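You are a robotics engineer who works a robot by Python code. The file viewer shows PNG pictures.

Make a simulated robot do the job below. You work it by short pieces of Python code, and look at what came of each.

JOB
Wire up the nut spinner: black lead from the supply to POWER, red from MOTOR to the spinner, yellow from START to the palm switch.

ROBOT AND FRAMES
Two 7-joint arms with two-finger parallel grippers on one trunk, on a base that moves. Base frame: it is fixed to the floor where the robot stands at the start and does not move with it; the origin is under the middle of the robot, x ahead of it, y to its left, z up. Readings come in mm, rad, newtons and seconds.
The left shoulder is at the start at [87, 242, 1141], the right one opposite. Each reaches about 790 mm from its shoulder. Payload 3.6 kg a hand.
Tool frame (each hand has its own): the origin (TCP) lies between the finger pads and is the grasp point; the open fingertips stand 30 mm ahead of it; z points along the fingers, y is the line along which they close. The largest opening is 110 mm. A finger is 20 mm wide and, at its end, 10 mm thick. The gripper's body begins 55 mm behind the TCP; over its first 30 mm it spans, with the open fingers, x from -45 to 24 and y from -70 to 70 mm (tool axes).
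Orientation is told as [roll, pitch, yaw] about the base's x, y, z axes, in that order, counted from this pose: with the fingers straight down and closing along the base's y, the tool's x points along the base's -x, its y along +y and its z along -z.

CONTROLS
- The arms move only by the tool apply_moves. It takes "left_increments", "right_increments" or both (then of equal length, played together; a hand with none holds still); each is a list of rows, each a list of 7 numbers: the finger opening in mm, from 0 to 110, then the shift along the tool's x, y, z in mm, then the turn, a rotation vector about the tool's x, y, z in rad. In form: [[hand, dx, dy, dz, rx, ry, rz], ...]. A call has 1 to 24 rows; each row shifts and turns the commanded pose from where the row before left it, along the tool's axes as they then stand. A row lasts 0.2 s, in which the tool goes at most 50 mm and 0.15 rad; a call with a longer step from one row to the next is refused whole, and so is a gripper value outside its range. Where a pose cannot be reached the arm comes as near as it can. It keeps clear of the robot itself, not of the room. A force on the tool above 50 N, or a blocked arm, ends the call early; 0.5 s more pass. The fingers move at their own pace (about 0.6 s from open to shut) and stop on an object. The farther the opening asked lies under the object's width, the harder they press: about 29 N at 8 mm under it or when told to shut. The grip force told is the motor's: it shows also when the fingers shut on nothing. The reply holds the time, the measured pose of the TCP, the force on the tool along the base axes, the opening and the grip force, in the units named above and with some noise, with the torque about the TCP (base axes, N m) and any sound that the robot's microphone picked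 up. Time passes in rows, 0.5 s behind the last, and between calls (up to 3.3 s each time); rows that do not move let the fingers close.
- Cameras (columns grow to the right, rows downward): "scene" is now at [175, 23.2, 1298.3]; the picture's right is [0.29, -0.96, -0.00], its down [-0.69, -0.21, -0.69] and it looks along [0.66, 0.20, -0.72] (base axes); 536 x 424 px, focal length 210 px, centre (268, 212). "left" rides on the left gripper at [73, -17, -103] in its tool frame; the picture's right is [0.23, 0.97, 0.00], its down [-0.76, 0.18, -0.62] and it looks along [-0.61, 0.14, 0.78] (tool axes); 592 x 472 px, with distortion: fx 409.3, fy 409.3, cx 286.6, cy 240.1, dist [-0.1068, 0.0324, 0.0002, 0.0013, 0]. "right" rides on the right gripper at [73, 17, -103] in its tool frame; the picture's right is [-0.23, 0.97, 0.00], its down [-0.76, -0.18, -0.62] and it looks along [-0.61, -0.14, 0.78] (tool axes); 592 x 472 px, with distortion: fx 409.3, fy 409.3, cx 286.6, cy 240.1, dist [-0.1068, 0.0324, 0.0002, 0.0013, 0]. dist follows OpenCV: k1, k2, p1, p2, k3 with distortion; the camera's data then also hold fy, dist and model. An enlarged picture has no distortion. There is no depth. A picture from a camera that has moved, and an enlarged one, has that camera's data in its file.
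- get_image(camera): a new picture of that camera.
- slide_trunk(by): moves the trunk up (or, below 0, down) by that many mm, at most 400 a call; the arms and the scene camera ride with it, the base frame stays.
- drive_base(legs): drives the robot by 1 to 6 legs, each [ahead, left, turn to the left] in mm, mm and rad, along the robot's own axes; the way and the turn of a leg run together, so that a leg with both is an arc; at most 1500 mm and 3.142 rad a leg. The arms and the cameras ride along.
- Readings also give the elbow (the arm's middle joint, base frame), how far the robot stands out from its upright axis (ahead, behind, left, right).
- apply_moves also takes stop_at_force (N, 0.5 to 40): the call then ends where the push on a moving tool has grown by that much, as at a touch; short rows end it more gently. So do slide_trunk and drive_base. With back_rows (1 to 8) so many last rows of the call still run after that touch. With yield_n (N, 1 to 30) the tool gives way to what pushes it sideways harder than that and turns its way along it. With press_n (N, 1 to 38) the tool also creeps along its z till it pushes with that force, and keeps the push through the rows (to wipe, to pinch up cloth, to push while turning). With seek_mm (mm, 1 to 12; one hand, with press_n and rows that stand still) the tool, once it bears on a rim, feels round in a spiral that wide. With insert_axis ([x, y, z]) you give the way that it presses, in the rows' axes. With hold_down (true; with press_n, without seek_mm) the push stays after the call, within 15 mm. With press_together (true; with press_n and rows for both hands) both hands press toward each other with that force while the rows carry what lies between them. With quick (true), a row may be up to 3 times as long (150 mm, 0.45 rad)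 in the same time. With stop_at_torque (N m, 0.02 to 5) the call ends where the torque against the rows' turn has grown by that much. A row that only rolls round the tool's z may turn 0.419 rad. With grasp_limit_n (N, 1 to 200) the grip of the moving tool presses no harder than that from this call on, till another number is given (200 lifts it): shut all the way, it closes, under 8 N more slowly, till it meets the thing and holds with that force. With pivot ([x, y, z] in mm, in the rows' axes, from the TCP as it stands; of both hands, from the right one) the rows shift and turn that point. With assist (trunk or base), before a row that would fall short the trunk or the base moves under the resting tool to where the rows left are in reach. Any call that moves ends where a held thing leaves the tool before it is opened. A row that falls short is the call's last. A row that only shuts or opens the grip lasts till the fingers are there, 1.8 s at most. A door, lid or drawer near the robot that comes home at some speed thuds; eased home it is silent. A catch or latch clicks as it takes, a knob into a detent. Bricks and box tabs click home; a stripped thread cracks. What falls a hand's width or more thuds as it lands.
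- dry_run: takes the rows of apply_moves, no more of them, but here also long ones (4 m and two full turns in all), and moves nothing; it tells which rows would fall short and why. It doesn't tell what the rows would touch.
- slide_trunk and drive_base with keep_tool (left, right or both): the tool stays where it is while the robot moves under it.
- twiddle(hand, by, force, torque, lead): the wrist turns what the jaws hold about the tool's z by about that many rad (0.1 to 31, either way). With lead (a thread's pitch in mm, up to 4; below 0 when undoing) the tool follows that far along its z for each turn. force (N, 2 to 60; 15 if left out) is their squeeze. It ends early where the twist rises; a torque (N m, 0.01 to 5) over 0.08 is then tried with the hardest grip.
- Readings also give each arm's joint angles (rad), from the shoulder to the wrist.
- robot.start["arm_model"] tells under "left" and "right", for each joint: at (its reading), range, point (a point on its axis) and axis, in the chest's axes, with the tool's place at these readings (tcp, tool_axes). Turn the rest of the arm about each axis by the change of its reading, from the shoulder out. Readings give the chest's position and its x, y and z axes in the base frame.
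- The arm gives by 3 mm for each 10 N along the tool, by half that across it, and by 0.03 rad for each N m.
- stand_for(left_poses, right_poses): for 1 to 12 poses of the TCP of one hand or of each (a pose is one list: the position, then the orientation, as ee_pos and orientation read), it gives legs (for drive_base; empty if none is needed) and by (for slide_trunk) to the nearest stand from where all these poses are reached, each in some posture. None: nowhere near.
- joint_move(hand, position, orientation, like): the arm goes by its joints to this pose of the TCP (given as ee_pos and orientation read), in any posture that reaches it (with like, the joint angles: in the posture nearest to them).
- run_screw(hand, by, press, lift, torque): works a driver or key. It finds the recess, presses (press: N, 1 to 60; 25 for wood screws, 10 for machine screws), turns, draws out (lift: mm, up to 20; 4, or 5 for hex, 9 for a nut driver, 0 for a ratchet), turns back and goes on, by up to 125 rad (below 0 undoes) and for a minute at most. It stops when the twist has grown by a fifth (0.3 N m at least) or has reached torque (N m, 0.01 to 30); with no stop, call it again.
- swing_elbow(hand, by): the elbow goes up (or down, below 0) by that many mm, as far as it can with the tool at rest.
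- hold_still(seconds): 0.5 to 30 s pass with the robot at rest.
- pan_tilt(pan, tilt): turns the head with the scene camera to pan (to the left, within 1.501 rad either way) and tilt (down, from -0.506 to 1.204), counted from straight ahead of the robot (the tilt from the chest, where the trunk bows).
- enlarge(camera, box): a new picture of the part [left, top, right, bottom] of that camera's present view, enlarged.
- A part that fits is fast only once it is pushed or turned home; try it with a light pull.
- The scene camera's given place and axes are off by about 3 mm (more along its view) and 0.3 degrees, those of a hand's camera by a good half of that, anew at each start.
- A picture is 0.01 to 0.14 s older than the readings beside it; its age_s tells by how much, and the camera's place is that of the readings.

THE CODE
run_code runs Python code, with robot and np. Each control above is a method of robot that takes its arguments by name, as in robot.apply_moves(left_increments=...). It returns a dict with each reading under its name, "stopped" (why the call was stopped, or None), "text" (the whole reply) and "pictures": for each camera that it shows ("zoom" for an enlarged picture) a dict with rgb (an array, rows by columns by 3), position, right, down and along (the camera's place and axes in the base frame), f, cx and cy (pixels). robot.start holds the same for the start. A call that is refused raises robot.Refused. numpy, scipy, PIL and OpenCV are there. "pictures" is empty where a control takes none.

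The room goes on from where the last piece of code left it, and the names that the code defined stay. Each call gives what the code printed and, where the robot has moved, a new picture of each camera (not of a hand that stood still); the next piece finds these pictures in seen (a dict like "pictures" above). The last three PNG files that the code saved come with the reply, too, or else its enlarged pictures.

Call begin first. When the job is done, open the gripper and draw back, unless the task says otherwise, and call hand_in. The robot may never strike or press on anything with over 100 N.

Request:
begin()

```text
The code runs in /workdir/runs/start0.
time: 0.0
left_ee_pos: [480.7, 299.9, 1166.5]
left_orientation: [-0.001, 0.0, 0.003]
left_ft_force: [0.3, -0.4, 0.1]
left_torque: [0.0, 0.03, 0.01]
left_width: 109.9
left_grasp_force: 0.1
left_joint angles: [2.421, 0.895, -1.798, 1.635, 2.861, -2.328, 1.611]
left_elbow: [263.5, 468.9, 1269.4]
right_ee_pos: [434.4, -74.4, 1187.6]
right_orientation: [0.001, 0.001, 0.0]
right_ft_force: [0.8, 0.6, -0.3]
right_torque: [-0.02, -0.01, -0.02]
right_width: 110.0
right_grasp_force: 0.0
right_joint angles: [2.428, 0.398, -1.66, 1.641, -1.662, 2.101, -2.604]
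right_elbow: [324.2, -338.2, 1324.8]
trunk travel left (down, up): [-258.0, 505.0]
robot x, y, heading: [-1.1, -2.9, 0.0]
stands out: [534.0, 270.0, 539.0, 398.0]
chest position: [67.5, 0.8, 1145.5]
chest axes: [[0.9821, 0.0, -0.1884], [0.0, 1.0, -0.0001], [0.1884, 0.0001, 0.9821]]
head pan, tilt: [0.291, 0.805]
at 0 s; pictures: scene, right, left
```

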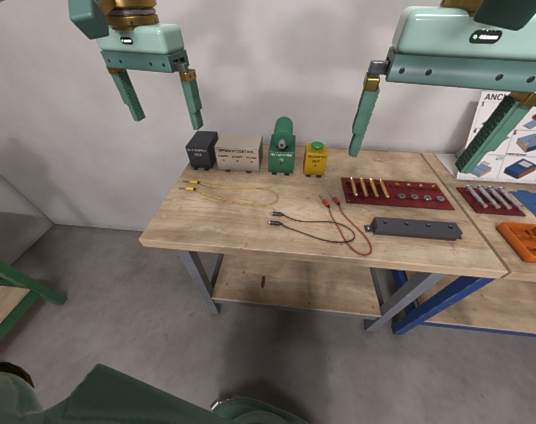

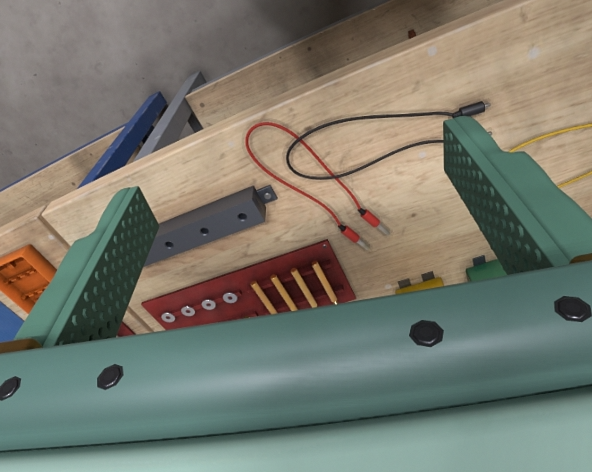

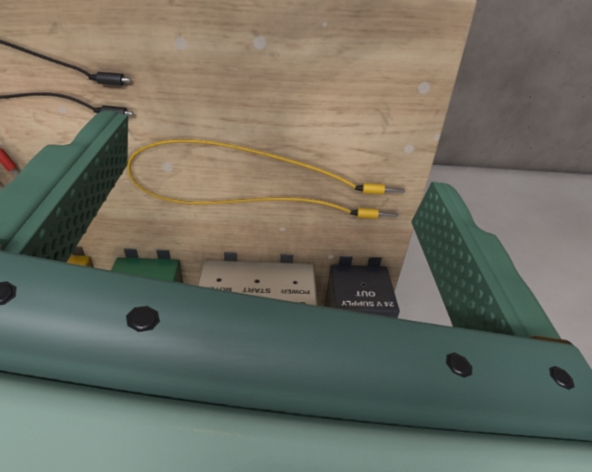

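```python
import json
from PIL import Image
st=robot.start
print(st.keys())
for k,p in st['pictures'].items():
    print(k,{a:(b if a!='rgb' else b.shape) for a,b in p.items()})
print(st['arm_model'])
r=robot.enlarge(camera='scene',box=[175,105,345,190]); z1=r['pictures']['zoom']
print({a:(b if a!='rgb' else b.shape) for a,b in z1.items()})
r=robot.enlarge(camera='scene',box=[170,160,390,270]); z2=r['pictures']['zoom']
```

```text
dict_keys(['stopped', 'text', 'time', 'left_ee_pos', 'left_orientation', 'left_ft_force', 'left_torque', 'left_width', 'left_grasp_force', 'left_joint angles', 'left_elbow', 'right_ee_pos', 'right_orientation', 'right_ft_force', 'right_torque', 'right_width', 'right_grasp_force', 'right_joint angles', 'right_elbow', 'trunk travel left (down, up)', 'robot x, y, heading', 'stands out', 'chest position', 'chest axes', 'head pan, tilt', 'pictures', 'arm_model'])
scene {'position': array([ 175. ,   23.2, 1298.3]), 'right': array([ 2.877e-01, -9.577e-01, -1.000e-04]), 'down': array([-0.6899, -0.2072, -0.6936]), 'along': array([ 0.6642,  0.1996, -0.7204]), 'f': 210.0, 'cx': 268.0, 'cy': 212.0, 'age_s': 0.048, 'rgb': (424, 536, 3)}
right {'position': array([ 361. ,  -57.7, 1290.5]), 'right': array([2.278e-01, 9.737e-01, 5.000e-04]), 'down': array([ 0.7619, -0.1785,  0.6226]), 'along': array([ 0.6064, -0.1414, -0.7825]), 'f': 409.3, 'cx': 286.6, 'cy': 240.1, 'fy': 409.3, 'dist': array([-0.1068,  0.0324,  0.0002,  0.0013,  0.    ]), 'model': 'radial', 'age_s': 0.034, 'rgb': (472, 592, 3)}
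left {'position': array([ 408.7,  282.4, 1269.2]), 'right': array([-2.275e-01,  9.737e-01,  1.000e-04]), 'down': array([0.7621, 0.178 , 0.6225]), 'along': array([ 0.6062,  0.1418, -0.7826]), 'f': 409.3, 'cx': 286.6, 'cy': 240.1, 'fy': 409.3, 'dist': array([-0.1068,  0.0324,  0.0002,  0.0013,  0.    ]), 'model': 'radial', 'age_s': 0.027, 'rgb': (472, 592, 3)}
{'left': {'at': [2.42112, 0.89623, -1.79699, 1.6345, 2.8599, -2.32844, 1.61094], 'range': [[-1.15192, 2.96706], [-0.40143, 2.56563], [-2.56563, 2.56563], [0.03491, 2.51327], [-2.86234, 2.86234], [-2.86234, 2.86234], [-3.00197, 3.00197]], 'point': [[19.3, 173.6, 0.2], [19.3, 241.6, 0.2], [57.8, 314.7, 44.2], [167.3, 467.5, 159.1], [239.8, 428.5, 209.8], [365.7, 299.8, 286.9], [376.1, 299.8, 232.9]], 'axis': [[0.0, -1.0, -0.0001], [-0.7518, -0.0001, 0.6594], [-0.4118, -0.7809, -0.4697], [0.6172, 0.1401, -0.7742], [-0.6428, 0.6573, -0.3935], [-0.9441, 0.0339, 0.3278], [-0.1888, -0.0001, 0.982]], 'slides': [False, False, False, False, False, False, False], 'tcp': [401.6, 299.8, 100.3], 'tool_axes': [[-0.982, -0.0009, -0.1888], [-0.0009, 1.0, -0.0001], [0.1888, 0.0001, -0.982]]}, 'right': {'at': [2.42775, 0.39828, -1.66051, 1.64026, -1.66155, 2.10068, -2.60386], 'range': [[-1.15192, 2.96706], [-0.40143, 2.56563], [-2.56563, 2.56563], [0.03491, 2.51327], [-2.86234, 2.86234], [-2.86234, 2.86234], [-3.00197, 3.00197]], 'point': [[19.3, -173.8, 0.2], [19.3, -241.8, 0.1], [75.7, -278.1, 65.4], [216.8, -336.1, 224.4], [260.6, -258.6, 262.2], [315.0, -74.0, 298.3], [325.3, -74.0, 244.3]], 'axis': [[0.0, -1.0, -0.0001], [0.7563, 0.0001, -0.6543], [0.6031, -0.3878, 0.6971], [-0.7305, 0.0825, 0.6779], [0.2778, 0.9428, 0.1845], [-0.3418, 0.7437, -0.5746], [0.1881, 0.0002, -0.9822]], 'slides': [False, False, False, False, False, False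, False], 'tcp': [350.7, -73.9, 111.7], 'tool_axes': [[-0.9822, -0.0003, -0.1881], [-0.0004, 1.0, 0.0001], [0.1881, 0.0002, -0.9822]]}}
{'position': array([ 175. ,   23.2, 1298.3]), 'right': array([ 2.877e-01, -9.577e-01, -1.000e-04]), 'down': array([-0.6899, -0.2072, -0.6936]), 'along': array([ 0.6642,  0.1996, -0.7204]), 'f': 662.0, 'cx': 293.2, 'cy': 415.4, 'age_s': 0.048, 'rgb': (424, 536, 3)}
at 0 s; pictures: 002_zoom.png, 003_zoom.png
```

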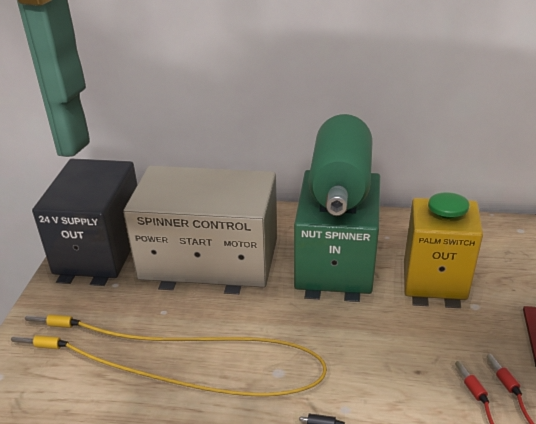

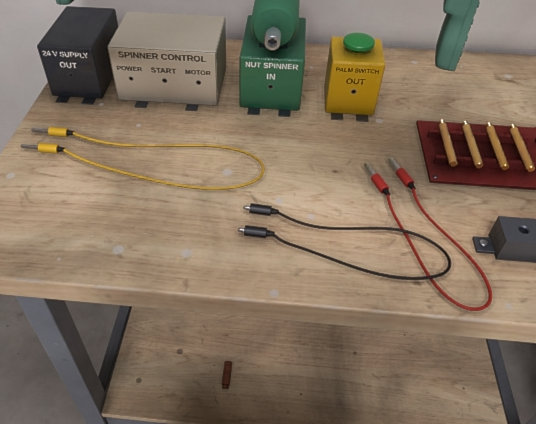

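```python
import cv2
from scipy.spatial.transform import Rotation as Rot
np.set_printoptions(precision=3,suppress=True,linewidth=150)
R0=np.diag([-1.,1,-1])
def o2R(o): return Rot.from_euler('xyz',o).as_matrix()@R0
def R2o(R): return Rot.from_matrix(R@R0.T).as_euler('xyz')
def ray(p,uv):
    u,v=uv
    if 'dist' in p and p.get('dist') is not None:
        K=np.array([[p['f'],0,p['cx']],[0,p.get('fy',p['f']),p['cy']],[0,0,1]])
        x,y=cv2.undistortPointsIter(np.array([[[u,v]]],float),K,np.array(p['dist'],float),None,None,(3,50,1e-9))[0,0]
    else: x,y=(u-p['cx'])/p['f'],(v-p['cy'])/p['f']
    d=x*np.array(p['right'])+y*np.array(p['down'])+np.array(p['along'])
    return np.array(p['position'],float),d/np.linalg.norm(d)
def proj(p,X):
    d=np.array(X,float)-p['position']
    x,y,z=d@p['right'],d@p['down'],d@p['along']; x/=z;y/=z
    if 'dist' in p and p.get('dist') is not None:
        k1,k2,p1,p2,k3=p['dist']; r2=x*x+y*y; s=1+k1*r2+k2*r2*r2+k3*r2**3
        x,y=x*s+2*p1*x*y+p2*(r2+2*x*x), y*s+p1*(r2+2*y*y)+2*p2*x*y
    return np.array([p['cx']+p['f']*x,p['cy']+p.get('fy',p['f'])*y])
def onplane(p,uv,z,n=(0,0,1)):
    o,d=ray(p,uv); n=np.array(n,float); return o+d*(z-o@n)/(d@n)
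def tri(obs):
    A=np.zeros((3,3));b=np.zeros(3)
    for p,uv in obs:
        o,d=ray(p,uv);M=np.eye(3)-np.outer(d,d);A+=M;b+=M@o
    X=np.linalg.solve(A,b)
    return X,[np.round(proj(p,X)-uv,1).tolist() for p,uv in obs]
S0=st['pictures']
print('supply',tri([(z1,(76,247)),(S0['left'],(364,284))]))
print('power',tri([(z1,(154,252)),(S0['left'],(296,283))]))
print('start',tri([(z1,(197,255)),(S0['left'],(257,281))]))
print('motor',tri([(z1,(241,257)),(S0['left'],(219,280))]))
print('ytip1',tri([(z1,(25,319)),(S0['left'],(398,214))]))
print('ytip2',tri([(z1,(12,339)),(S0['left'],(404,190))]))
print('btip near',tri([(z2,(238,230)),(S0['left'],(132,81)),(S0['right'],(491,105))]))
print('rtip',tri([(z2,(365,165)),(S0['right'],(388,233))]))
print('rtip',tri([(z2,(390,158)),(S0['right'],(369,249))]))
zl=robot.enlarge(camera='left',box=[190,160,430,330])['pictures']['zoom']
zr=robot.enlarge(camera='right',box=[230,80,500,280])['pictures']['zoom']
zl2=robot.enlarge(camera='left',box=[60,50,170,135])['pictures']['zoom']
```

```text
supply (array([778.444, 481.22 , 858.418]), [[0.4, -0.2], [0.3, -0.3]])
power (array([801.464, 388.424, 854.547]), [[0.4, -0.4], [0.4, -0.4]])
start (array([807.377, 333.84 , 857.026]), [[0.6, -0.6], [0.5, -0.6]])
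motor (array([817.981, 281.452, 857.158]), [[0.4, -0.5], [0.4, -0.4]])
ytip1 (array([678.563, 501.039, 818.424]), [[1.3, -0.5], [1.0, -0.6]])
ytip2 (array([640.743, 493.32 , 819.844]), [[1.3, -0.5], [1.0, -0.6]])
btip near (array([581.893, 145.63 , 812.014]), [[0.7, -0.6], [0.4, 0.9], [0.0, -1.5]])
rtip (array([762.009,   7.234, 801.648]), [[0.4, 0.4], [0.5, 0.2]])
rtip (array([781.459, -25.206, 807.52 ]), [[0.1, 0.1], [0.2, 0.1]])
at 0 s; pictures: 004_zoom.png, 005_zoom.png, 006_zoom.png
```

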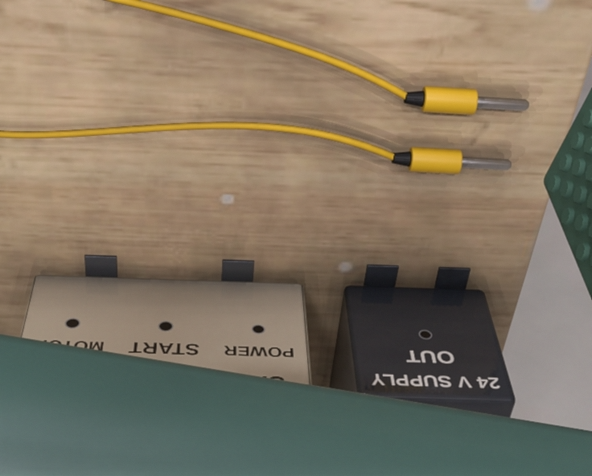

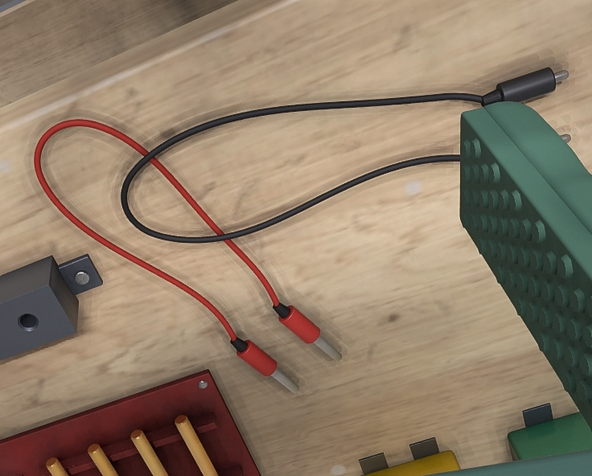

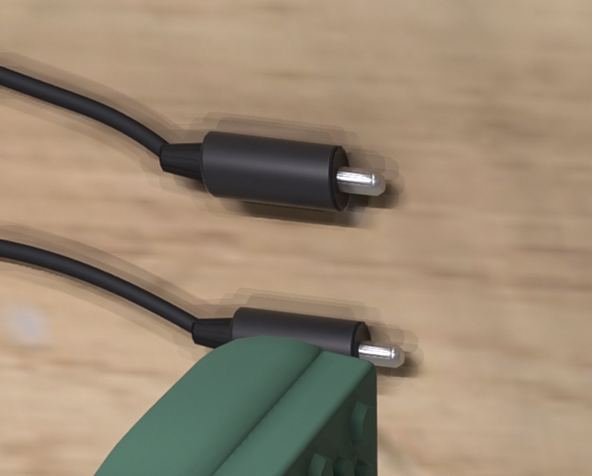

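```python
sc=S0['scene']
for n,uv in dict(fl=(139,238),fr=(509,271),br=(421,152)).items(): print(n,onplane(sc,uv,805))
for n,uv in dict(sup_l=(52,275),sup_r=(117,277),c_l=(138,281),c_r=(265,286),sp_l=(295,289),sp_r=(372,292),pl_l=(405,296),pl_r=(468,298)).items(): print(n,onplane(z1,uv,805))
print(onplane(z1,(334,262),857),onplane(z1,(442,269),857))
for n,uv in dict(b1tip=(238,230),b1rear=(268,233),b2tip=(244,207),b2rear=(272,210),r1tip=(365,165),r1rear=(386,190),r2tip=(390,158),r2rear=(412,183),y1tip=(32,130),y1rear=(67,132),y2tip=(21,146),y2rear=(57,149)).items(): print(n,onplane(z2,uv,812))
za=robot.enlarge(camera='scene',box=[255,110,345,181])['pictures']['zoom']
zb=robot.enlarge(camera='scene',box=[180,115,270,186])['pictures']['zoom']
```

```text
fl [421.006 489.599 805.   ]
fr [ 606.411 -492.898  805.   ]
br [1186.46  -391.379  805.   ]
sup_l [782.26 533.04 805.  ]
sup_r [802.47  450.016 805.   ]
c_l [802.149 420.003 805.   ]
c_r [838.671 260.139 805.   ]
sp_l [843.434 221.671 805.   ]
sp_r [865.183 126.868 805.   ]
pl_l [868.748  85.54  805.   ]
pl_r [887.19    9.548 805.   ]
[838.74  171.898 857.   ] [860.987  46.669 857.   ]
b1tip [580.703 146.175 812.   ]
b1rear [586.746 108.737 812.   ]
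b2tip [621.31  150.187 812.   ]
b2rear [626.633 113.624 812.   ]
r1tip [750.404   8.166 812.   ]
r1rear [707.345 -25.433 812.   ]
r2tip [776.105 -24.593 812.   ]
r2rear [731.59  -58.364 812.   ]
y1tip [684.529 507.924 812.   ]
y1rear [695.588 453.918 812.   ]
y2tip [646.204 502.225 812.   ]
y2rear [655.445 447.448 812.   ]
at 0 s; pictures: 007_zoom.png, 008_zoom.png
```

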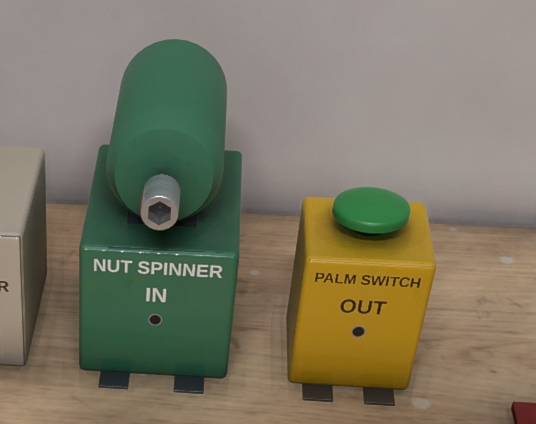

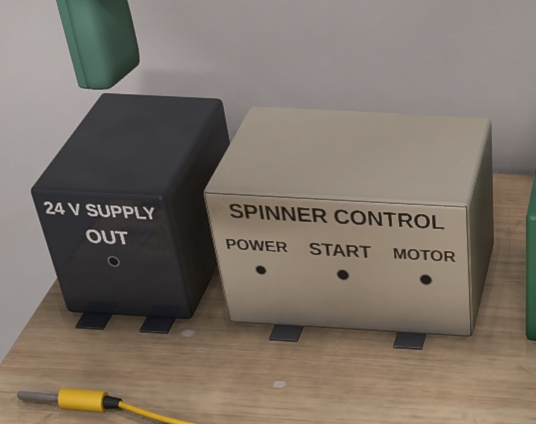

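```python
TH=0.192
A=np.array([np.cos(TH),np.sin(TH),0]);B=np.array([-np.sin(TH),np.cos(TH),0]);Z=np.array([0,0,1.])
def w2b(X): X=np.array(X,float); return np.array([X@A,X@B,X[2]])
def b2w(v): return v[0]*A+v[1]*B+v[2]*Z
last=dict(st)
def upd(r):
    global last
    last=dict(last); last.update({k:v for k,v in r.items() if k!='pictures'}); return r
r=upd(robot.drive_base(legs=[[0,0,TH],[150,130,0]]))
print(r['text'])
r=upd(robot.pan_tilt(pan=0.0,tilt=0.75))
print(r['text'])
```

```text
time: 3.4
left_ee_pos: [542.7, 542.6, 1167.6]
left_orientation: [0.0, 0.0, 0.192]
left_ft_force: [-0.2, 0.3, 0.5]
left_torque: [0.02, 0.03, 0.0]
left_width: 109.9
left_grasp_force: 0.1
left_joint angles: [2.421, 0.895, -1.798, 1.632, 2.861, -2.328, 1.611]
left_elbow: [295.8, 667.2, 1266.5]
right_ee_pos: [567.4, 168.9, 1187.5]
right_orientation: [0.001, 0.002, 0.191]
right_ft_force: [0.7, -0.2, 0.8]
right_torque: [-0.03, -0.02, 0.0]
right_width: 110.0
right_grasp_force: 0.0
right_joint angles: [2.428, 0.398, -1.662, 1.639, -1.662, 2.101, -2.606]
right_elbow: [505.5, -111.4, 1326.8]
trunk travel left (down, up): [-258.0, 505.0]
robot x, y, heading: [125.1, 159.8, 0.193]
stands out: [534.0, 308.0, 539.0, 399.0]
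chest position: [192.1, 169.1, 1145.3]
chest axes: [[0.9641, 0.1875, -0.1882], [-0.1909, 0.9816, 0.0], [0.1848, 0.0359, 0.9821]]
head pan, tilt: [0.291, 0.805]
time: 4.6
left_ee_pos: [542.7, 542.6, 1167.4]
left_orientation: [0.0, 0.0, 0.192]
left_ft_force: [-0.2, -0.6, 0.2]
left_torque: [-0.02, -0.01, 0.04]
left_width: 109.9
left_grasp_force: 0.1
left_joint angles: [2.421, 0.895, -1.798, 1.632, 2.861, -2.328, 1.611]
left_elbow: [295.8, 667.2, 1266.5]
right_ee_pos: [567.4, 168.9, 1187.3]
right_orientation: [0.001, 0.002, 0.191]
right_ft_force: [-0.2, -0.2, 0.4]
right_torque: [-0.03, 0.02, 0.0]
right_width: 110.0
right_grasp_force: 0.1
right_joint angles: [2.428, 0.398, -1.662, 1.639, -1.662, 2.101, -2.606]
right_elbow: [506.1, -111.0, 1322.3]
trunk travel left (down, up): [-258.0, 505.0]
robot x, y, heading: [125.0, 159.6, 0.193]
stands out: [535.0, 308.0, 539.0, 398.0]
chest position: [192.1, 169.1, 1145.2]
chest axes: [[0.964, 0.1875, -0.1884], [-0.1909, 0.9816, -0.0001], [0.1849, 0.0361, 0.9821]]
head pan, tilt: [0.002, 0.75]
at 5 s; pictures: scene, right, left
```

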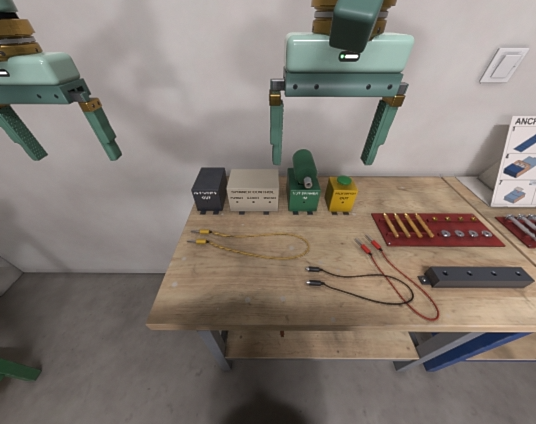

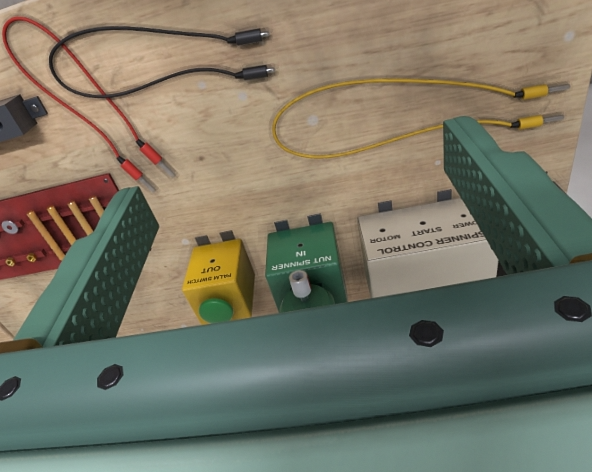

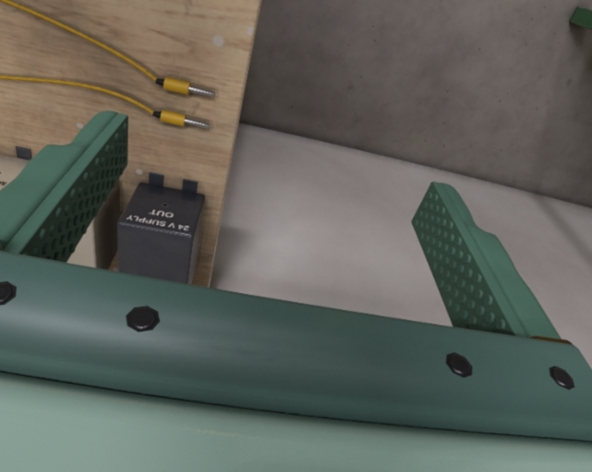

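```python
S1=dict(seen)
def pose(h): return np.array(last[h+'_ee_pos'],float),o2R(last[h+'_orientation'])
def Rb(yaw=0,pitch=0,roll=0): return o2R([roll,pitch,yaw+TH])
def rows_to(p0,Ra,p1,Rt,w,step=35,rstep=0.12,nmin=1):
    rv=Rot.from_matrix(Ra.T@Rt).as_rotvec()
    n=max(nmin,int(np.ceil(np.linalg.norm(p1-p0)/step)),int(np.ceil(np.linalg.norm(rv)/rstep)))
    rows=[];Rc=Ra.copy()
    for i in range(n):
        rows.append([float(w)]+(Rc.T@(p1-p0)/n).tolist()+(rv/n).tolist())
        Rc=Rc@Rot.from_rotvec(rv/n).as_matrix()
    return rows
W={'left':110,'right':110}
def path(h,wps,w=None,**k):
    p,R=pose(h);rows=[]
    for q,Q in wps:
        Q=R if Q is None else Q
        rows+=rows_to(p,R,np.array(q,float),Q,W[h] if w is None else w,**k);p,R=np.array(q,float),Q
    return rows
def show(h):
    p,R=pose(h);o=R2o(R)
    print(h,'t',last['time'],'bench',np.round(w2b(p),1),'rpy',np.round([o[0],o[1],o[2]-TH],3),'F',np.round(w2b(last[h+'_ft_force']),1),'w',last[h+'_width'],'g',last[h+'_grasp_force'],'stop',last['stopped'])
def extra(r):
    for l in r['text'].split('\n'):
        if not l.startswith(('time','left_','right_','trunk travel','robot x','stands out','chest','head pan')): print('   >',l)
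def mv(h,rows,**k):
    for i in range(0,len(rows),24):
        r=upd(robot.apply_moves(**{h+'_increments':rows[i:i+24]},**k)); extra(r)
        if r['stopped']: break
    show(h); return r
def go(h,wps,w=None,step=35,rstep=0.12,nmin=1,**k):
    if w is not None: W[h]=w
    return mv(h,path(h,wps,step=step,rstep=rstep,nmin=nmin),**k)
def dry(h,wps):
    r=robot.dry_run(**{h+'_increments':path(h,wps,step=150,rstep=0.5)}); print(r['text']); return r
def zoom(c,box): return robot.enlarge(camera=c,box=[int(x) for x in box])['pictures']['zoom']
za=zoom('right',[170,180,370,340])
zb=zoom('right',[205,10,305,90])
zc=zoom('scene',[275,140,375,220])
dry('right',[(b2w([640,0,1000]),Rb(0,-0.45)),(b2w([760,170,900]),Rb(0,-0.45)),(b2w([830,325,885]),Rb(0,-0.45))])
dry('right',[(b2w([600,0,1000]),Rb(1.55,-0.4)),(b2w([590,0,840]),Rb(1.55,-0.4))])
```

```text
right hand would fall short: row 6 (row 6: joint 2 at its end (1 is at the shoulder); short by 87.0 mm and 0.0 rad; no clear posture reaches the last pose from here; it does with the base 71.0 mm ahead and 71.0 to the left and the trunk moved by -150.0; with assist the robot looks for a place from which the rows are in reach)
right hand would fall short: row 2, 3, 4, 5, 6 (row 2: joint 7 at its end (1 is at the shoulder); short by 13.0 mm and 0.105 rad; another posture of the arm reaches the last pose; with assist the robot looks for a place from which the rows are in reach)
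at 5 s; pictures: scene, 012_zoom.png, 013_zoom.png, 014_zoom.png
```

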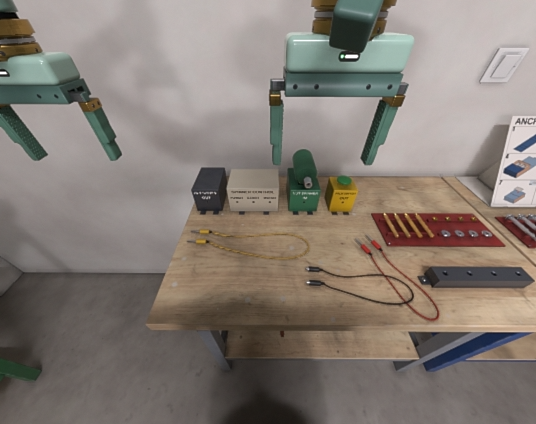

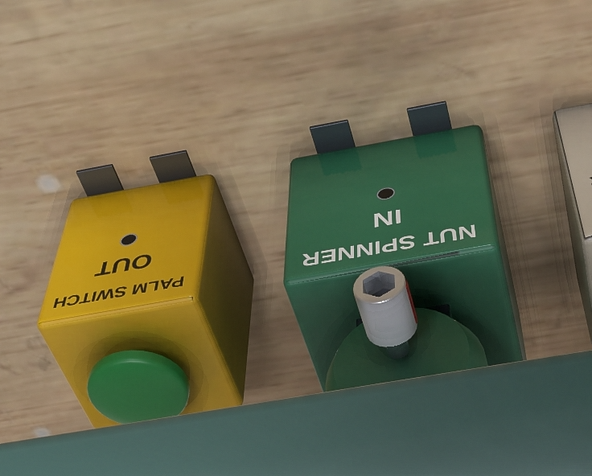

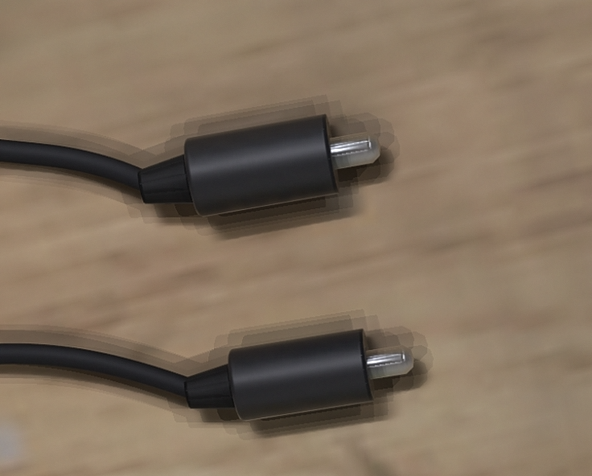

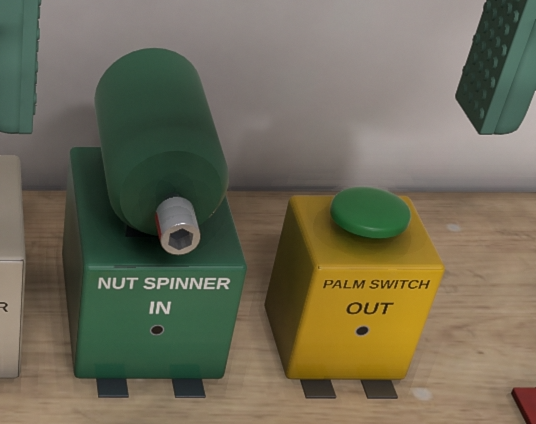

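```python
from scipy.optimize import least_squares
AM=st['arm_model']
def fk_chest(h,q):
    m=AM[h];R=np.eye(3);t=np.zeros(3);pts=[]
    for i in range(7):
        a=np.array(m['axis'][i]);a=a/np.linalg.norm(a);p=np.array(m['point'][i])
        pts.append(R@p+t)
        Ri=Rot.from_rotvec(a*(q[i]-m['at'][i])).as_matrix()
        t=R@(p-Ri@p)+t;R=R@Ri
    return R@np.array(m['tcp'])+t,R@np.array(m['tool_axes']).T,np.array(pts)
def fk(h,q,dch=np.zeros(3)):
    C=np.array(last['chest axes']).T;c=np.array(last['chest position'])+dch
    p,R,pts=fk_chest(h,q);return C@p+c,C@R,pts@C.T+c
for h in('left','right'):
    p,R,pts=fk(h,last[h+'_joint angles']);print(p,pose(h)[0],R2o(R),pts[3],last[h+'_elbow'])
def ik(h,p,R,q0,dch=np.zeros(3),wc=0.02):
    rg=np.array(AM[h]['range']);mid=rg.mean(1);half=(rg[:,1]-rg[:,0])/2
    def f(q):
        pp,RR,_=fk(h,q,dch)
        return np.r_[(pp-p)/100,Rot.from_matrix(R.T@RR).as_rotvec(),wc*((q-mid)/half)**3]
    s=least_squares(f,np.clip(q0,rg[:,0]+1e-3,rg[:,1]-1e-3),bounds=(rg[:,0],rg[:,1]),max_nfev=60)
    return s.x,np.linalg.norm(s.fun[:6]),np.min(np.minimum(s.x-rg[:,0],rg[:,1]-s.x))
def iks(h,p,R,dch=np.zeros(3),n=14):
    rg=np.array(AM[h]['range']);rs=np.random.RandomState(0);out=[]
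    for i in range(n):
        q0=rs.uniform(rg[:,0],rg[:,1]);q0[:4]=[1.2,0.5,-0.8,1.4]+rs.randn(4)*0.3
        q,e,m=ik(h,p,R,q0,dch)
        if e<0.01 and all(np.abs(q-o[0]).max()>0.5 for o in out): out.append((q,m))
    for q,m in out: print('   ',np.round(q,2),'margin',round(m,2),'elbow',np.round(w2b(fk(h,q,dch)[2][3])))
    return out
for h in('right','left'):
    for nm,p,R in [('pick black',[590,0,840],Rb(1.55,-0.4)),('spinner',[830,10,885],Rb(0,-0.4)),('power',[830,228,885],Rb(0,-0.4)),('supply',[830,325,885],Rb(0,-0.4)),('pick yellow',[730,300,840],Rb(1.55,-0.4)),('pick red',[700,-180,840],Rb(0.45,-0.4))]:
        print(h,nm);iks(h,b2w(p),R,n=8)
def tb(obs): X,e=tri(obs); return np.round(w2b(X),1),e
zs=[z for z in [zc]]
print('spinner sock',tb([(za,(386,194)),(zc,(157,330))]))
print('palm sock',tb([(za,(128,240)),(zc,(362,330))]))
print('nose',tb([(za,(379,284)),(zc,(181,238))]))
print('button',tb([(za,(137,386)),(zc,(371,209))]))
```

```text
[ 540.894  542.248 1167.998] [ 542.7  542.6 1167.4] [-0.001  0.001  0.195] [ 293.843  664.9   1270.01 ] [295.8, 667.2, 1266.5]
[ 565.406  166.212 1188.719] [ 567.4  168.9 1187.3] [-0.001  0.     0.193] [ 506.733 -111.986 1324.812] [506.1, -111.0, 1322.3]
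right pick black
    [ 0.5   0.18 -0.26  2.    2.65  2.77  1.  ] margin 0.09 elbow [ 362. -160.  857.]
    [ 1.27  0.84 -1.4   2.   -2.17  1.38  2.31] margin 0.51 elbow [ 445. -325. 1037.]
    [ 1.14  0.81 -1.24  2.    1.75 -1.49 -0.03] margin 0.51 elbow [ 436. -320. 1013.]
right spinner
    [ 1.8   0.28 -1.95  1.14 -2.04  1.18 -2.49] margin 0.51 elbow [ 547. -172. 1144.]
    [ 1.04 -0.23 -0.07  1.14  2.32  1.97  2.65] margin 0.17 elbow [487. -40. 964.]
    [ 1.43  0.29 -1.25  1.14  1.39 -1.62  1.29] margin 0.69 elbow [ 533. -175. 1052.]
    [ 1.17  0.11 -0.66  1.14  1.03 -1.9   1.15] margin 0.51 elbow [ 512. -128.  987.]
right power
right supply
right pick yellow
right pick red
    [ 0.82  0.91 -0.7   1.77 -2.58  1.56  2.81] margin 0.19 elbow [ 379. -348.  989.]
    [ 0.64 -0.02  0.33  1.77  2.33  2.44  1.49] margin 0.39 elbow [ 400. -117.  873.]
    [ 1.79  1.04 -2.02  1.77 -2.05  0.9  -2.99] margin 0.01 elbow [ 421. -368. 1134.]
    [ 0.98  1.   -0.94  1.77  1.5  -1.41  0.61] margin 0.74 elbow [ 386. -362. 1022.]
    [ 0.61  0.63 -0.26  1.77  1.41 -1.93  0.54] margin 0.74 elbow [ 371. -290.  919.]
left pick black
left spinner
left power
    [ 1.8   0.23 -1.95  1.1  -2.04  1.19 -2.48] margin 0.52 elbow [ 550.  414. 1142.]
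    [ 1.06 -0.25 -0.1   1.1   2.33  1.95  2.71] margin 0.15 elbow [489. 291. 969.]
    [ 1.45  0.24 -1.27  1.1   1.39 -1.61  1.31] margin 0.64 elbow [ 537.  417. 1054.]
    [ 1.2   0.08 -0.71  1.1   1.03 -1.88  1.18] margin 0.48 elbow [516. 375. 993.]
left supply
    [ 1.81  0.46 -1.95  1.23 -2.03  1.14 -2.58] margin 0.42 elbow [ 531.  486. 1146.]
    [ 1.02 -0.16  0.09  1.23  2.29  2.01  2.44] margin 0.24 elbow [486. 323. 955.]
    [ 1.39  0.46 -1.18  1.23  1.41 -1.61  1.18] margin 0.86 elbow [ 515.  486. 1047.]
    [ 1.15  0.29 -0.66  1.23  1.14 -1.88  1.07] margin 0.69 elbow [502. 443. 986.]
left pick yellow
    [ 1.77  0.24 -2.04  1.22 -2.18  1.77 -1.14] margin 0.53 elbow [ 549.  421. 1131.]
    [ 1.38  0.29 -1.35  1.22  1.8  -2.34 -3.  ] margin 0.0 elbow [ 527.  433. 1034.]
    [ 0.89 -0.35  0.02  1.22  0.28 -2.53  2.5 ] margin 0.05 elbow [452. 264. 937.]
    [ 1.89  0.16 -2.28  1.22  2.18 -1.56  3.  ] margin 0.0 elbow [ 551.  400. 1163.]
left pick red
spinner sock (array([877.4,   7.8, 841.2]), [[0.3, 0.1], [0.2, 0.1]])
palm sock (array([ 875.7, -123.1,  842.8]), [[1.4, -0.0], [1.1, 0.1]])
nose (array([850. ,   8.2, 932.7]), [[0.6, 0.2], [0.4, 0.1]])
button (array([ 903.2, -117.7,  916.3]), [[1.2, -0.0], [0.9, 0.0]])
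at 5 s; pictures: none, as the robot has not moved
```

```python
p=b2w([620,-60,1100]);R=Rb(0,-0.45)
q,e,m=ik('right',p,R,np.array([1.43,0.5,-1.25,1.5,1.39,-1.62,1.29]));print(q,e,m,w2b(fk('right',q)[2]@np.eye(3)[:, :].T[...,:] [0:3].T[0:3] if False else fk('right',q)[2][3]))
r=upd(robot.joint_move(hand='right',position=p.tolist(),orientation=R2o(R).tolist(),like=q.tolist()));print(r['text'])
r=upd(robot.pan_tilt(pan=1.2,tilt=0.6))
```

```text
[ 2.158  0.868 -1.557  2.185  2.143 -1.908  1.932] 0.0001947472434315758 0.328486571875799 [ 446.147 -331.618 1228.842]
time: 9.5
left_ee_pos: [542.8, 542.6, 1167.4]
left_orientation: [0.0, 0.0, 0.192]
left_ft_force: [-0.7, 0.9, 0.6]
left_torque: [-0.02, -0.03, -0.01]
left_width: 109.9
left_grasp_force: 0.2
left_joint angles: [2.409, 0.897, -1.787, 1.634, 2.857, -2.332, 1.614]
left_elbow: [295.4, 665.4, 1266.0]
right_ee_pos: [619.4, 60.6, 1099.6]
right_orientation: [0.004, -0.451, 0.195]
right_ft_force: [0.1, -0.2, -0.8]
right_torque: [0.01, 0.01, 0.02]
right_width: 110.0
right_grasp_force: 0.1
right_joint angles: [2.166, 0.873, -1.571, 2.19, 2.135, -1.89, 1.92]
right_elbow: [501.3, -241.4, 1228.6]
trunk travel left (down, up): [-258.0, 505.0]
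robot x, y, heading: [124.9, 159.6, 0.193]
stands out: [535.0, 308.0, 539.0, 524.0]
chest position: [192.0, 170.1, 1146.2]
chest axes: [[0.9643, 0.1875, -0.1871], [-0.1909, 0.9816, -0.0001], [0.1836, 0.0358, 0.9823]]
head pan, tilt: [0.0, 0.75]
at 11 s; pictures: scene, right
```

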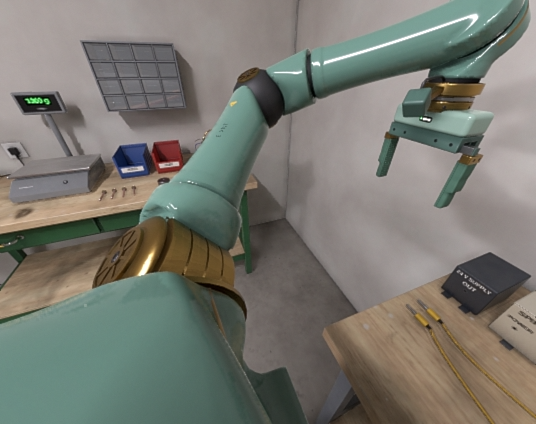

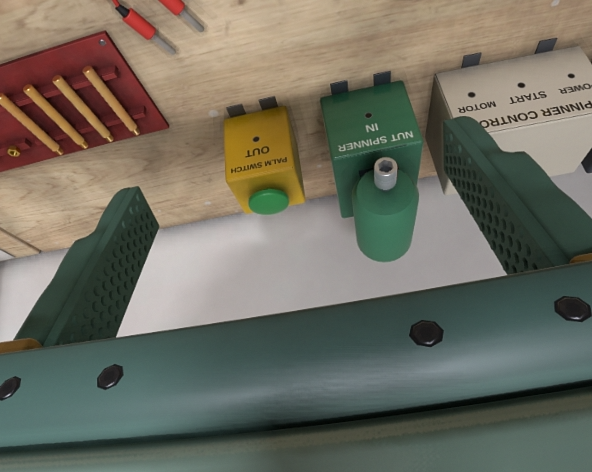

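```python
S2=dict(seen)
print('green leg foot',w2b(onplane(seen['scene'],(249,272),0)),'top corner',w2b(onplane(seen['scene'],(256,185),850)))
r=upd(robot.pan_tilt(pan=0.0,tilt=0.8))
wp=[(b2w([720,-30,950]),Rb(0,-0.45))]
dry('right',wp)
go('right',wp)
print(last['right_joint angles'])
```

```text
green leg foot [ 538.343 1279.445    0.   ] top corner [ 558.545 1080.408  850.   ]
every row is in reach
   > right joints allow a turn about the tool's z of: [1.222, -4.712]
right t 15.2 bench [720.  -32.4 950.4] rpy [ 0.001 -0.451 -0.004] F [ 0.   0.  -0.2] w 110.0 g 0.1 stop None
[1.751, 0.686, -1.627, 1.866, 1.604, -1.616, 1.726]
at 15 s; pictures: scene, right
```

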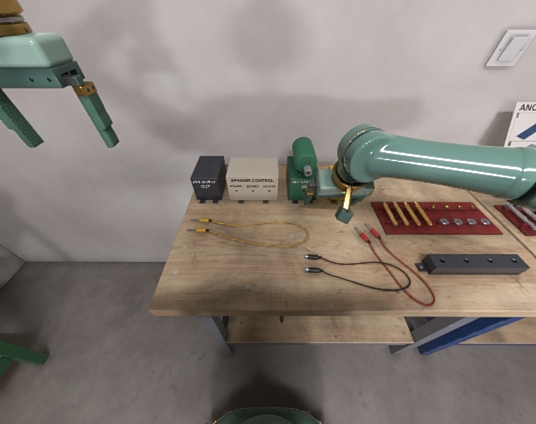

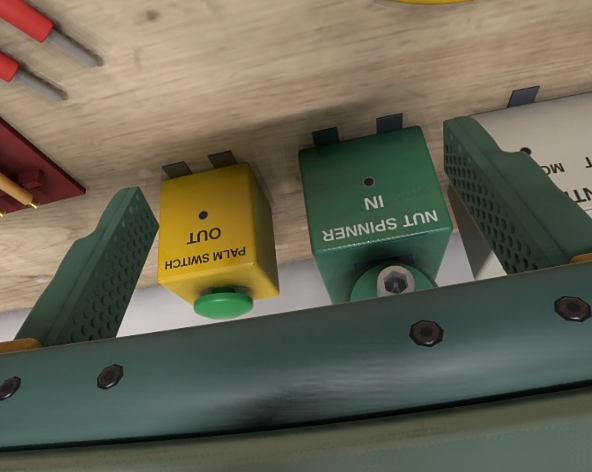

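```python
def snap(c='right'):
    r=robot.get_image(camera=c); upd(r); p=dict(r['pictures'][c]); p['tcp']=pose(c) if c!='scene' else None; return p
def zat(c,X,half=30,p=None):
    p=p or snap(c); u,v=proj(p,X); Hh,Ww=p['rgb'].shape[:2]
    hw=half*Ww/Hh
    u=np.clip(u,hw,Ww-hw);v=np.clip(v,half,Hh-half)
    z=dict(zoom(c,[round(u-hw),round(v-half),round(u+hw),round(v+half)])); z['tcp']=p['tcp']; return z
def montage(ims,fn,cols=3,scale=0.6):
    ims=[cv2.resize(np.asarray(i),None,fx=scale,fy=scale,interpolation=cv2.INTER_AREA) for i in ims]
    h=max(i.shape[0] for i in ims);w=max(i.shape[1] for i in ims)
    rows=(len(ims)+cols-1)//cols;M=np.zeros((rows*h,cols*w,3),np.uint8)
    for k,i in enumerate(ims): M[k//cols*h:k//cols*h+i.shape[0],k%cols*w:k%cols*w+i.shape[1]]=i
    Image.fromarray(M).save(fn)
pA=dict(seen['right'])
SK={}
SK['spin'],e=tri([(pA,(369,182)),(S2['right'],(368,115)),(za,(386,194))]);print(w2b(SK['spin']),e)
SK['palm'],e=tri([(pA,(203,215)),(S2['right'],(255.5,139)),(za,(128,240))]);print(w2b(SK['palm']),e)
X,e=tri([(pA,(396,283)),(S2['right'],(385,166)),(za,(379,284))]);print('nose',w2b(X),e)
V={'spin':[],'palm':[]}
for wp in [(b2w([770,-60,900]),Rb(0,-0.45)),(b2w([770,-125,900]),Rb(0,-0.45)),(b2w([770,10,900]),Rb(0,-0.45))]:
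    go('right',[wp]);p=snap()
    for k in V: V[k].append(zat('right',SK[k],40,p))
montage([z['rgb'] for k in V for z in V[k]],'m.png')
```

```text
[873.993   8.393 844.523] [[-0.4, -0.4], [0.3, 0.8], [0.3, -1.1]]
[ 873.59  -122.872  844.791] [[-0.1, -0.5], [0.2, 0.6], [-0.1, -0.6]]
nose [848.051   8.402 933.95 ] [[-0.7, -0.5], [0.5, 0.8], [0.1, -1.1]]
   > right joints allow a turn about the tool's z of: [1.396, -4.363]
right t 16.3 bench [769.9 -59.1 899.5] rpy [ 0.    -0.448 -0.005] F [0. 0. 0.] w 110.0 g 0.0 stop None
   > right joints allow a turn about the tool's z of: [1.571, -4.189]
right t 17.1 bench [ 771.  -124.8  898.9] rpy [ 0.001 -0.447  0.007] F [-0.  -0.1  0.5] w 110.0 g 0.0 stop None
   > right joints allow a turn about the tool's z of: [1.396, -4.538]
right t 18.3 bench [772.8   9.5 902. ] rpy [-0.004 -0.452 -0.001] F [ 0.1  0.9 -0.6] w 110.0 g 0.1 stop None
at 18 s; pictures: scene, right, m.png
```

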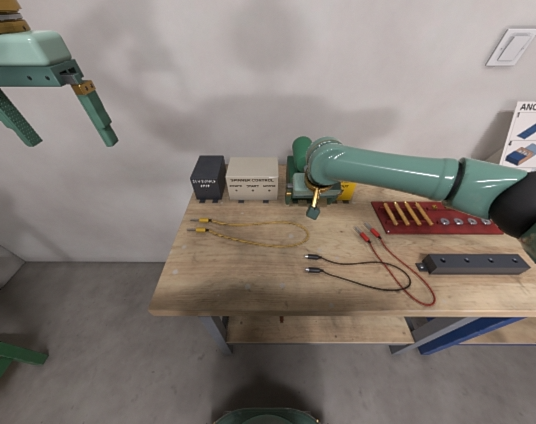

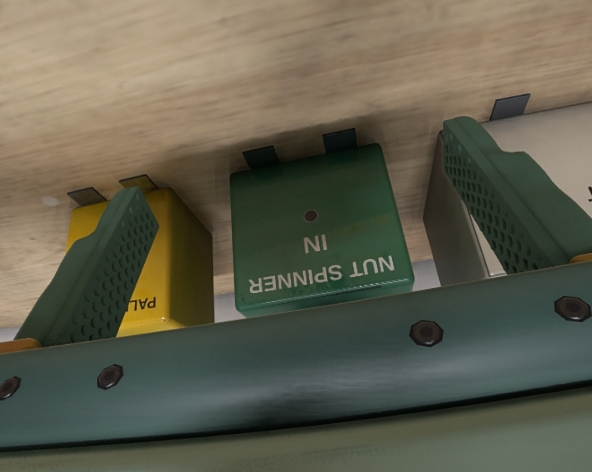

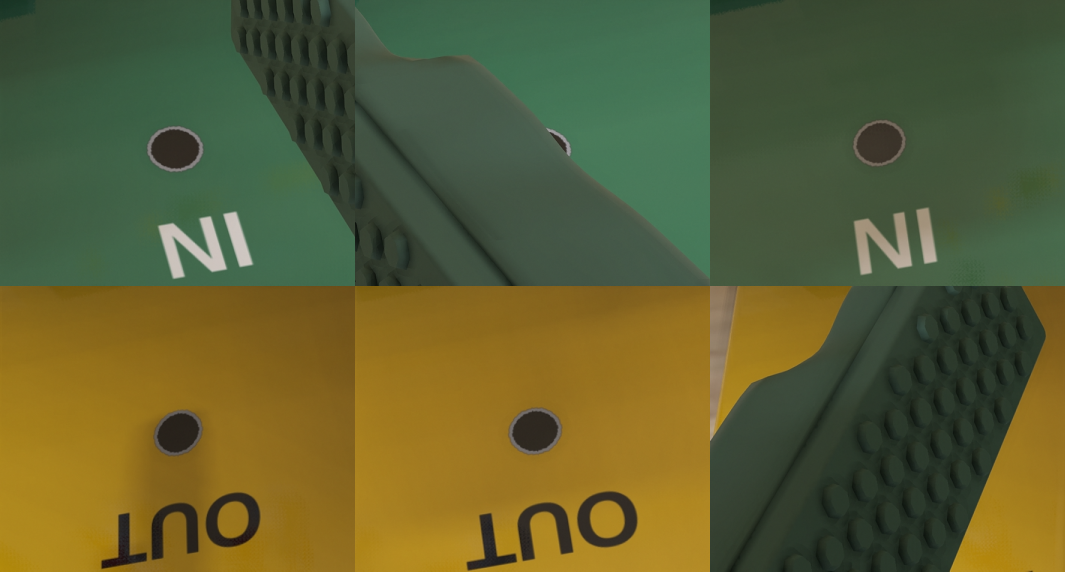

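```python
def hole(z,uv=None,rad=70):
    im=cv2.GaussianBlur(z['rgb'],(0,0),1.2).astype(float);Hh,Ww=im.shape[:2]
    uv=np.array(uv if uv is not None else (Ww/2,Hh/2))
    c=im[int(uv[1])-3:int(uv[1])+4,int(uv[0])-3:int(uv[0])+4].mean((0,1))
    m=(np.linalg.norm(im-c,axis=2)<22).astype(np.uint8)
    n,lab=cv2.connectedComponents(m);mm=(lab==lab[int(uv[1]),int(uv[0])]).astype(np.uint8)
    cs,_=cv2.findContours(mm,cv2.RETR_EXTERNAL,cv2.CHAIN_APPROX_NONE)
    e=cv2.fitEllipse(max(cs,key=len));return np.array(e[0]),np.array(e[1])
OBS={}
for k,idx,old in(('spin',(0,2),[(pA,(369,182)),(S2['right'],(368,115)),(za,(386,194))]),('palm',(0,1),[(pA,(203,215)),(S2['right'],(255.5,139)),(za,(128,240))])):
    ob=[]
    for i in idx:
        z=V[k][i];c,ax=hole(z,proj(z,SK[k]));ob.append((z,c));print(c,ax*np.dot(SK[k]-z['position'],z['along'])/z['f'])
    print(k,tb(ob),tb(ob+old));OBS[k]=ob+old;SK[k]=tri(ob+old)[0]
wp=[(b2w([700,-20,960]),Rb(0.3,-0.4)),(b2w([620,-30,930]),Rb(1.55,-0.4))]
dry('right',wp);go('right',wp);print(last['right_joint angles'])
```

```text
[291.419 247.778] [6.131 7.622]
[281.919 237.902] [6.289 7.358]
spin (array([869.7,   7.3, 846.9]), [[-0.6, -4.9], [0.7, 4.5]]) (array([873.2,   8.1, 845.1]), [[-1.4, -4.1], [10.9, 3.5], [-0.8, -0.2], [0.0, 0.8], [-0.7, -1.4]])
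[296.407 244.367] [5.995 7.331]
[299.856 241.262] [6.258 7.306]
palm (array([ 870.8, -122.3,  847. ]), [[-0.3, -1.0], [0.3, 0.8]]) (array([ 872.4, -122.5,  845.9]), [[3.2, -3.2], [-1.3, -0.5], [-0.2, 0.0], [0.3, 0.7], [-0.5, -0.9]])
every row is in reach
   > right joints allow a turn about the tool's z of: [3.665, -3.142]
right t 21.6 bench [618.1 -30.4 930.1] rpy [ 0.    -0.405  1.552] F [-0.3 -0.3  0. ] w 110.0 g 0.2 stop None
[1.52, 0.913, -1.389, 1.988, 2.066, -1.506, -0.082]
at 22 s; pictures: scene, right
```

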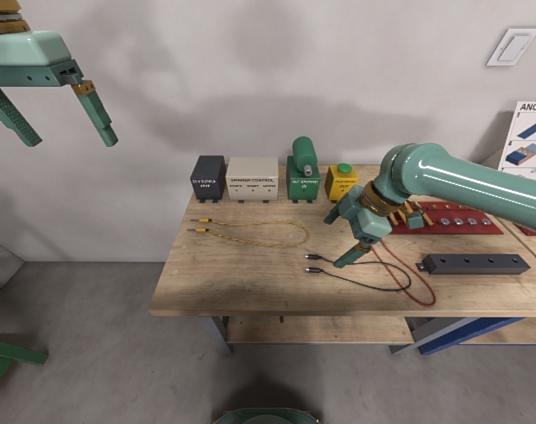

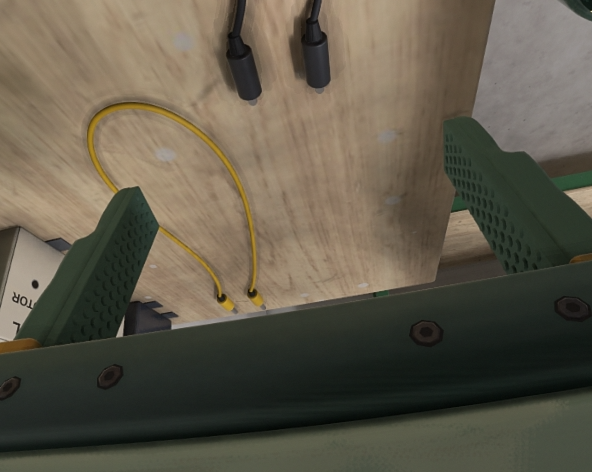

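```python
Pb=b2w([625,15,803])
zk=[zat('right',Pb,70)]
go('right',[(b2w([625,60,930]),Rb(1.55,0.15))]); zk.append(zat('right',Pb,70))
go('right',[(b2w([660,10,900]),Rb(0.5,0.1))]); zk.append(zat('right',Pb,70))
```

```text
> right joints allow a turn about the tool's z of: [3.142, -4.014]
right t 23.6 bench [623.1  62.5 926.3] rpy [-0.002  0.149  1.545] F [ 0.4 -0.6 -0.6] w 110.0 g 0.2 stop None
   > right joints allow a turn about the tool's z of: [2.269, -4.712]
right t 25.9 bench [662.4   8.5 901.5] rpy [0.001 0.106 0.505] F [ 0.3 -0.2 -0.1] w 110.0 g 0.1 stop None
at 26 s; pictures: scene, right, 042_zoom.png, 045_zoom.png, 048_zoom.png
```

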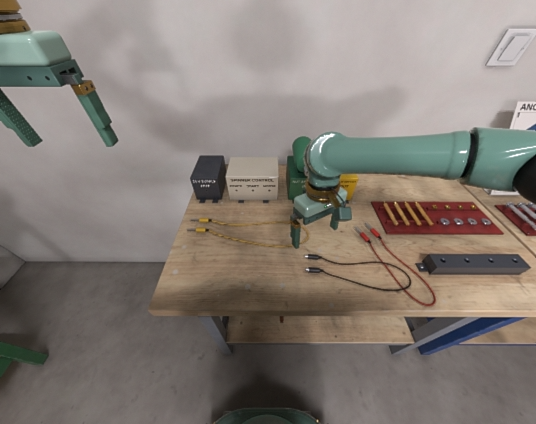

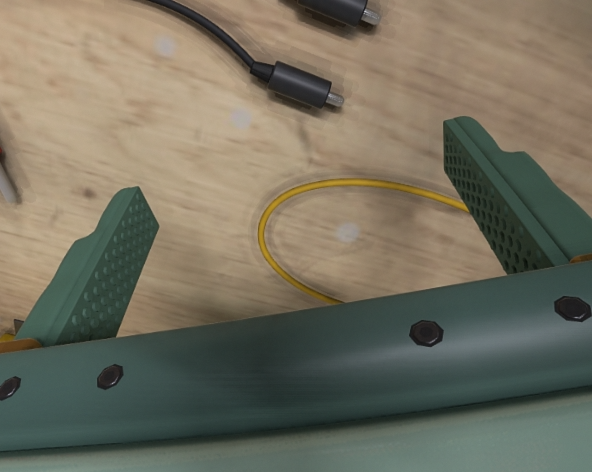

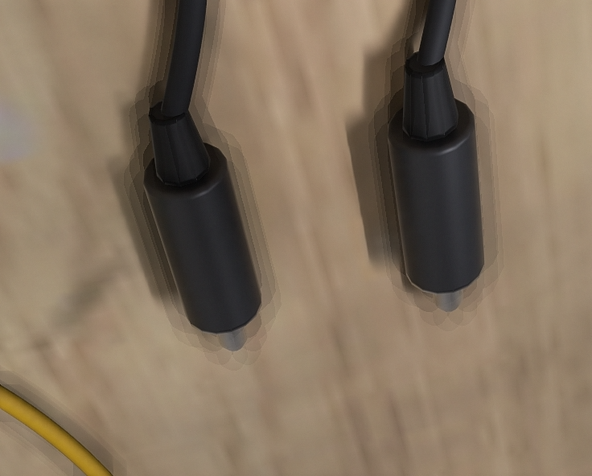

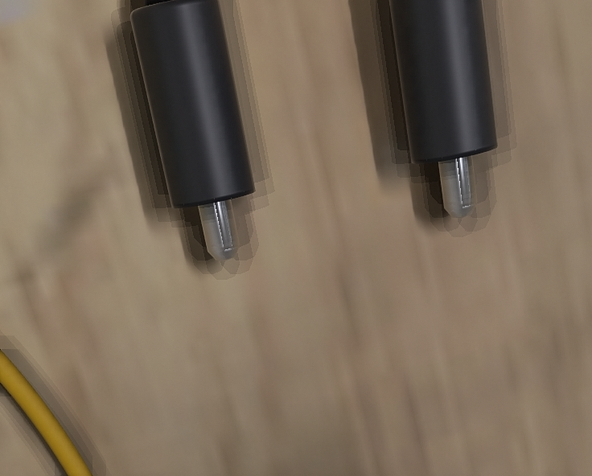

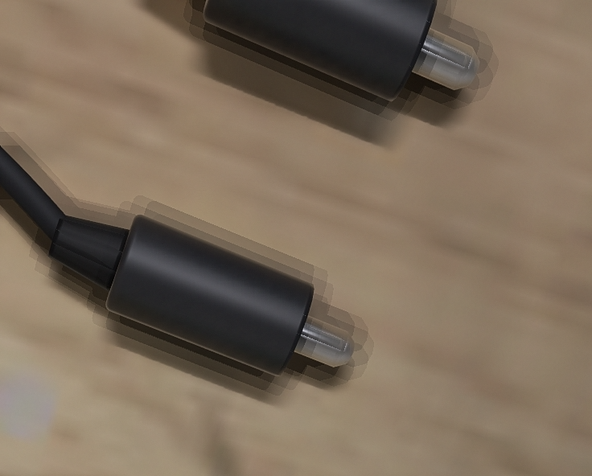

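```python
tipF,e=tri([(zk[1],(222,262)),(zk[2],(350,355)),(zb,(413,361))]);print(w2b(tipF),e,proj(zk[0],tipF))
reF,e=tri([(zk[0],(174,113)),(zk[2],(58,234)),(zb,(187,393))]);print(w2b(reF),e)
tipN,e=tri([(zk[1],(460,218)),(zk[2],(476,76)),(zb,(379,149))]);print(w2b(tipN),e,proj(zk[0],tipN))
reN,e=tri([(zk[0],(428,65)),(zb,(141,186))]);print(w2b(reN),e)
print(np.linalg.norm(tipF-reF),np.linalg.norm(tipN-reN))
def circle(c,d,r,n=32):
    d=d/np.linalg.norm(d);u=np.cross(d,Z);u/=np.linalg.norm(u);v=np.cross(d,u)
    return [c+r*(np.cos(t)*u+np.sin(t)*v) for t in np.linspace(0,2*np.pi,n)]
def overlay(z,tip,d,prof,col=(0,255,0),im=None):
    im=z['rgb'].copy() if im is None else im
    d=d/np.linalg.norm(d)
    for s,rr in prof:
        pts=np.array([proj(z,x) for x in circle(tip-s*d,d,rr)])
        cv2.polylines(im,[np.round(pts*16).astype(np.int32)],False,col,1,cv2.LINE_AA,4)
    return im
profB=[(0,1),(2,2.75),(10,2.75),(10,8),(40,8),(40,5),(50,3.5)]
montage([overlay(z,tipF,tipF-reF,profB) for z in zk+[zb]],'m.png',cols=2,scale=0.9)
```

```text
[641.518  29.256 811.651] [[-2.0, -0.9], [1.4, 2.0], [-1.0, -2.5]] [235.076 361.692]
[637.491 -17.55  808.294] [[-6.1, 3.9], [-3.8, -2.7], [1.0, -4.9]]
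[602.287  32.466 812.365] [[-1.8, 0.4], [1.3, -0.5], [-1.0, -1.0]] [448.008 325.992]
[598.023 -14.775 809.375] [[-4.5, 2.7], [-1.9, -3.8]]
47.09925029607457 47.52655407259313
at 26 s; pictures: m.png
```

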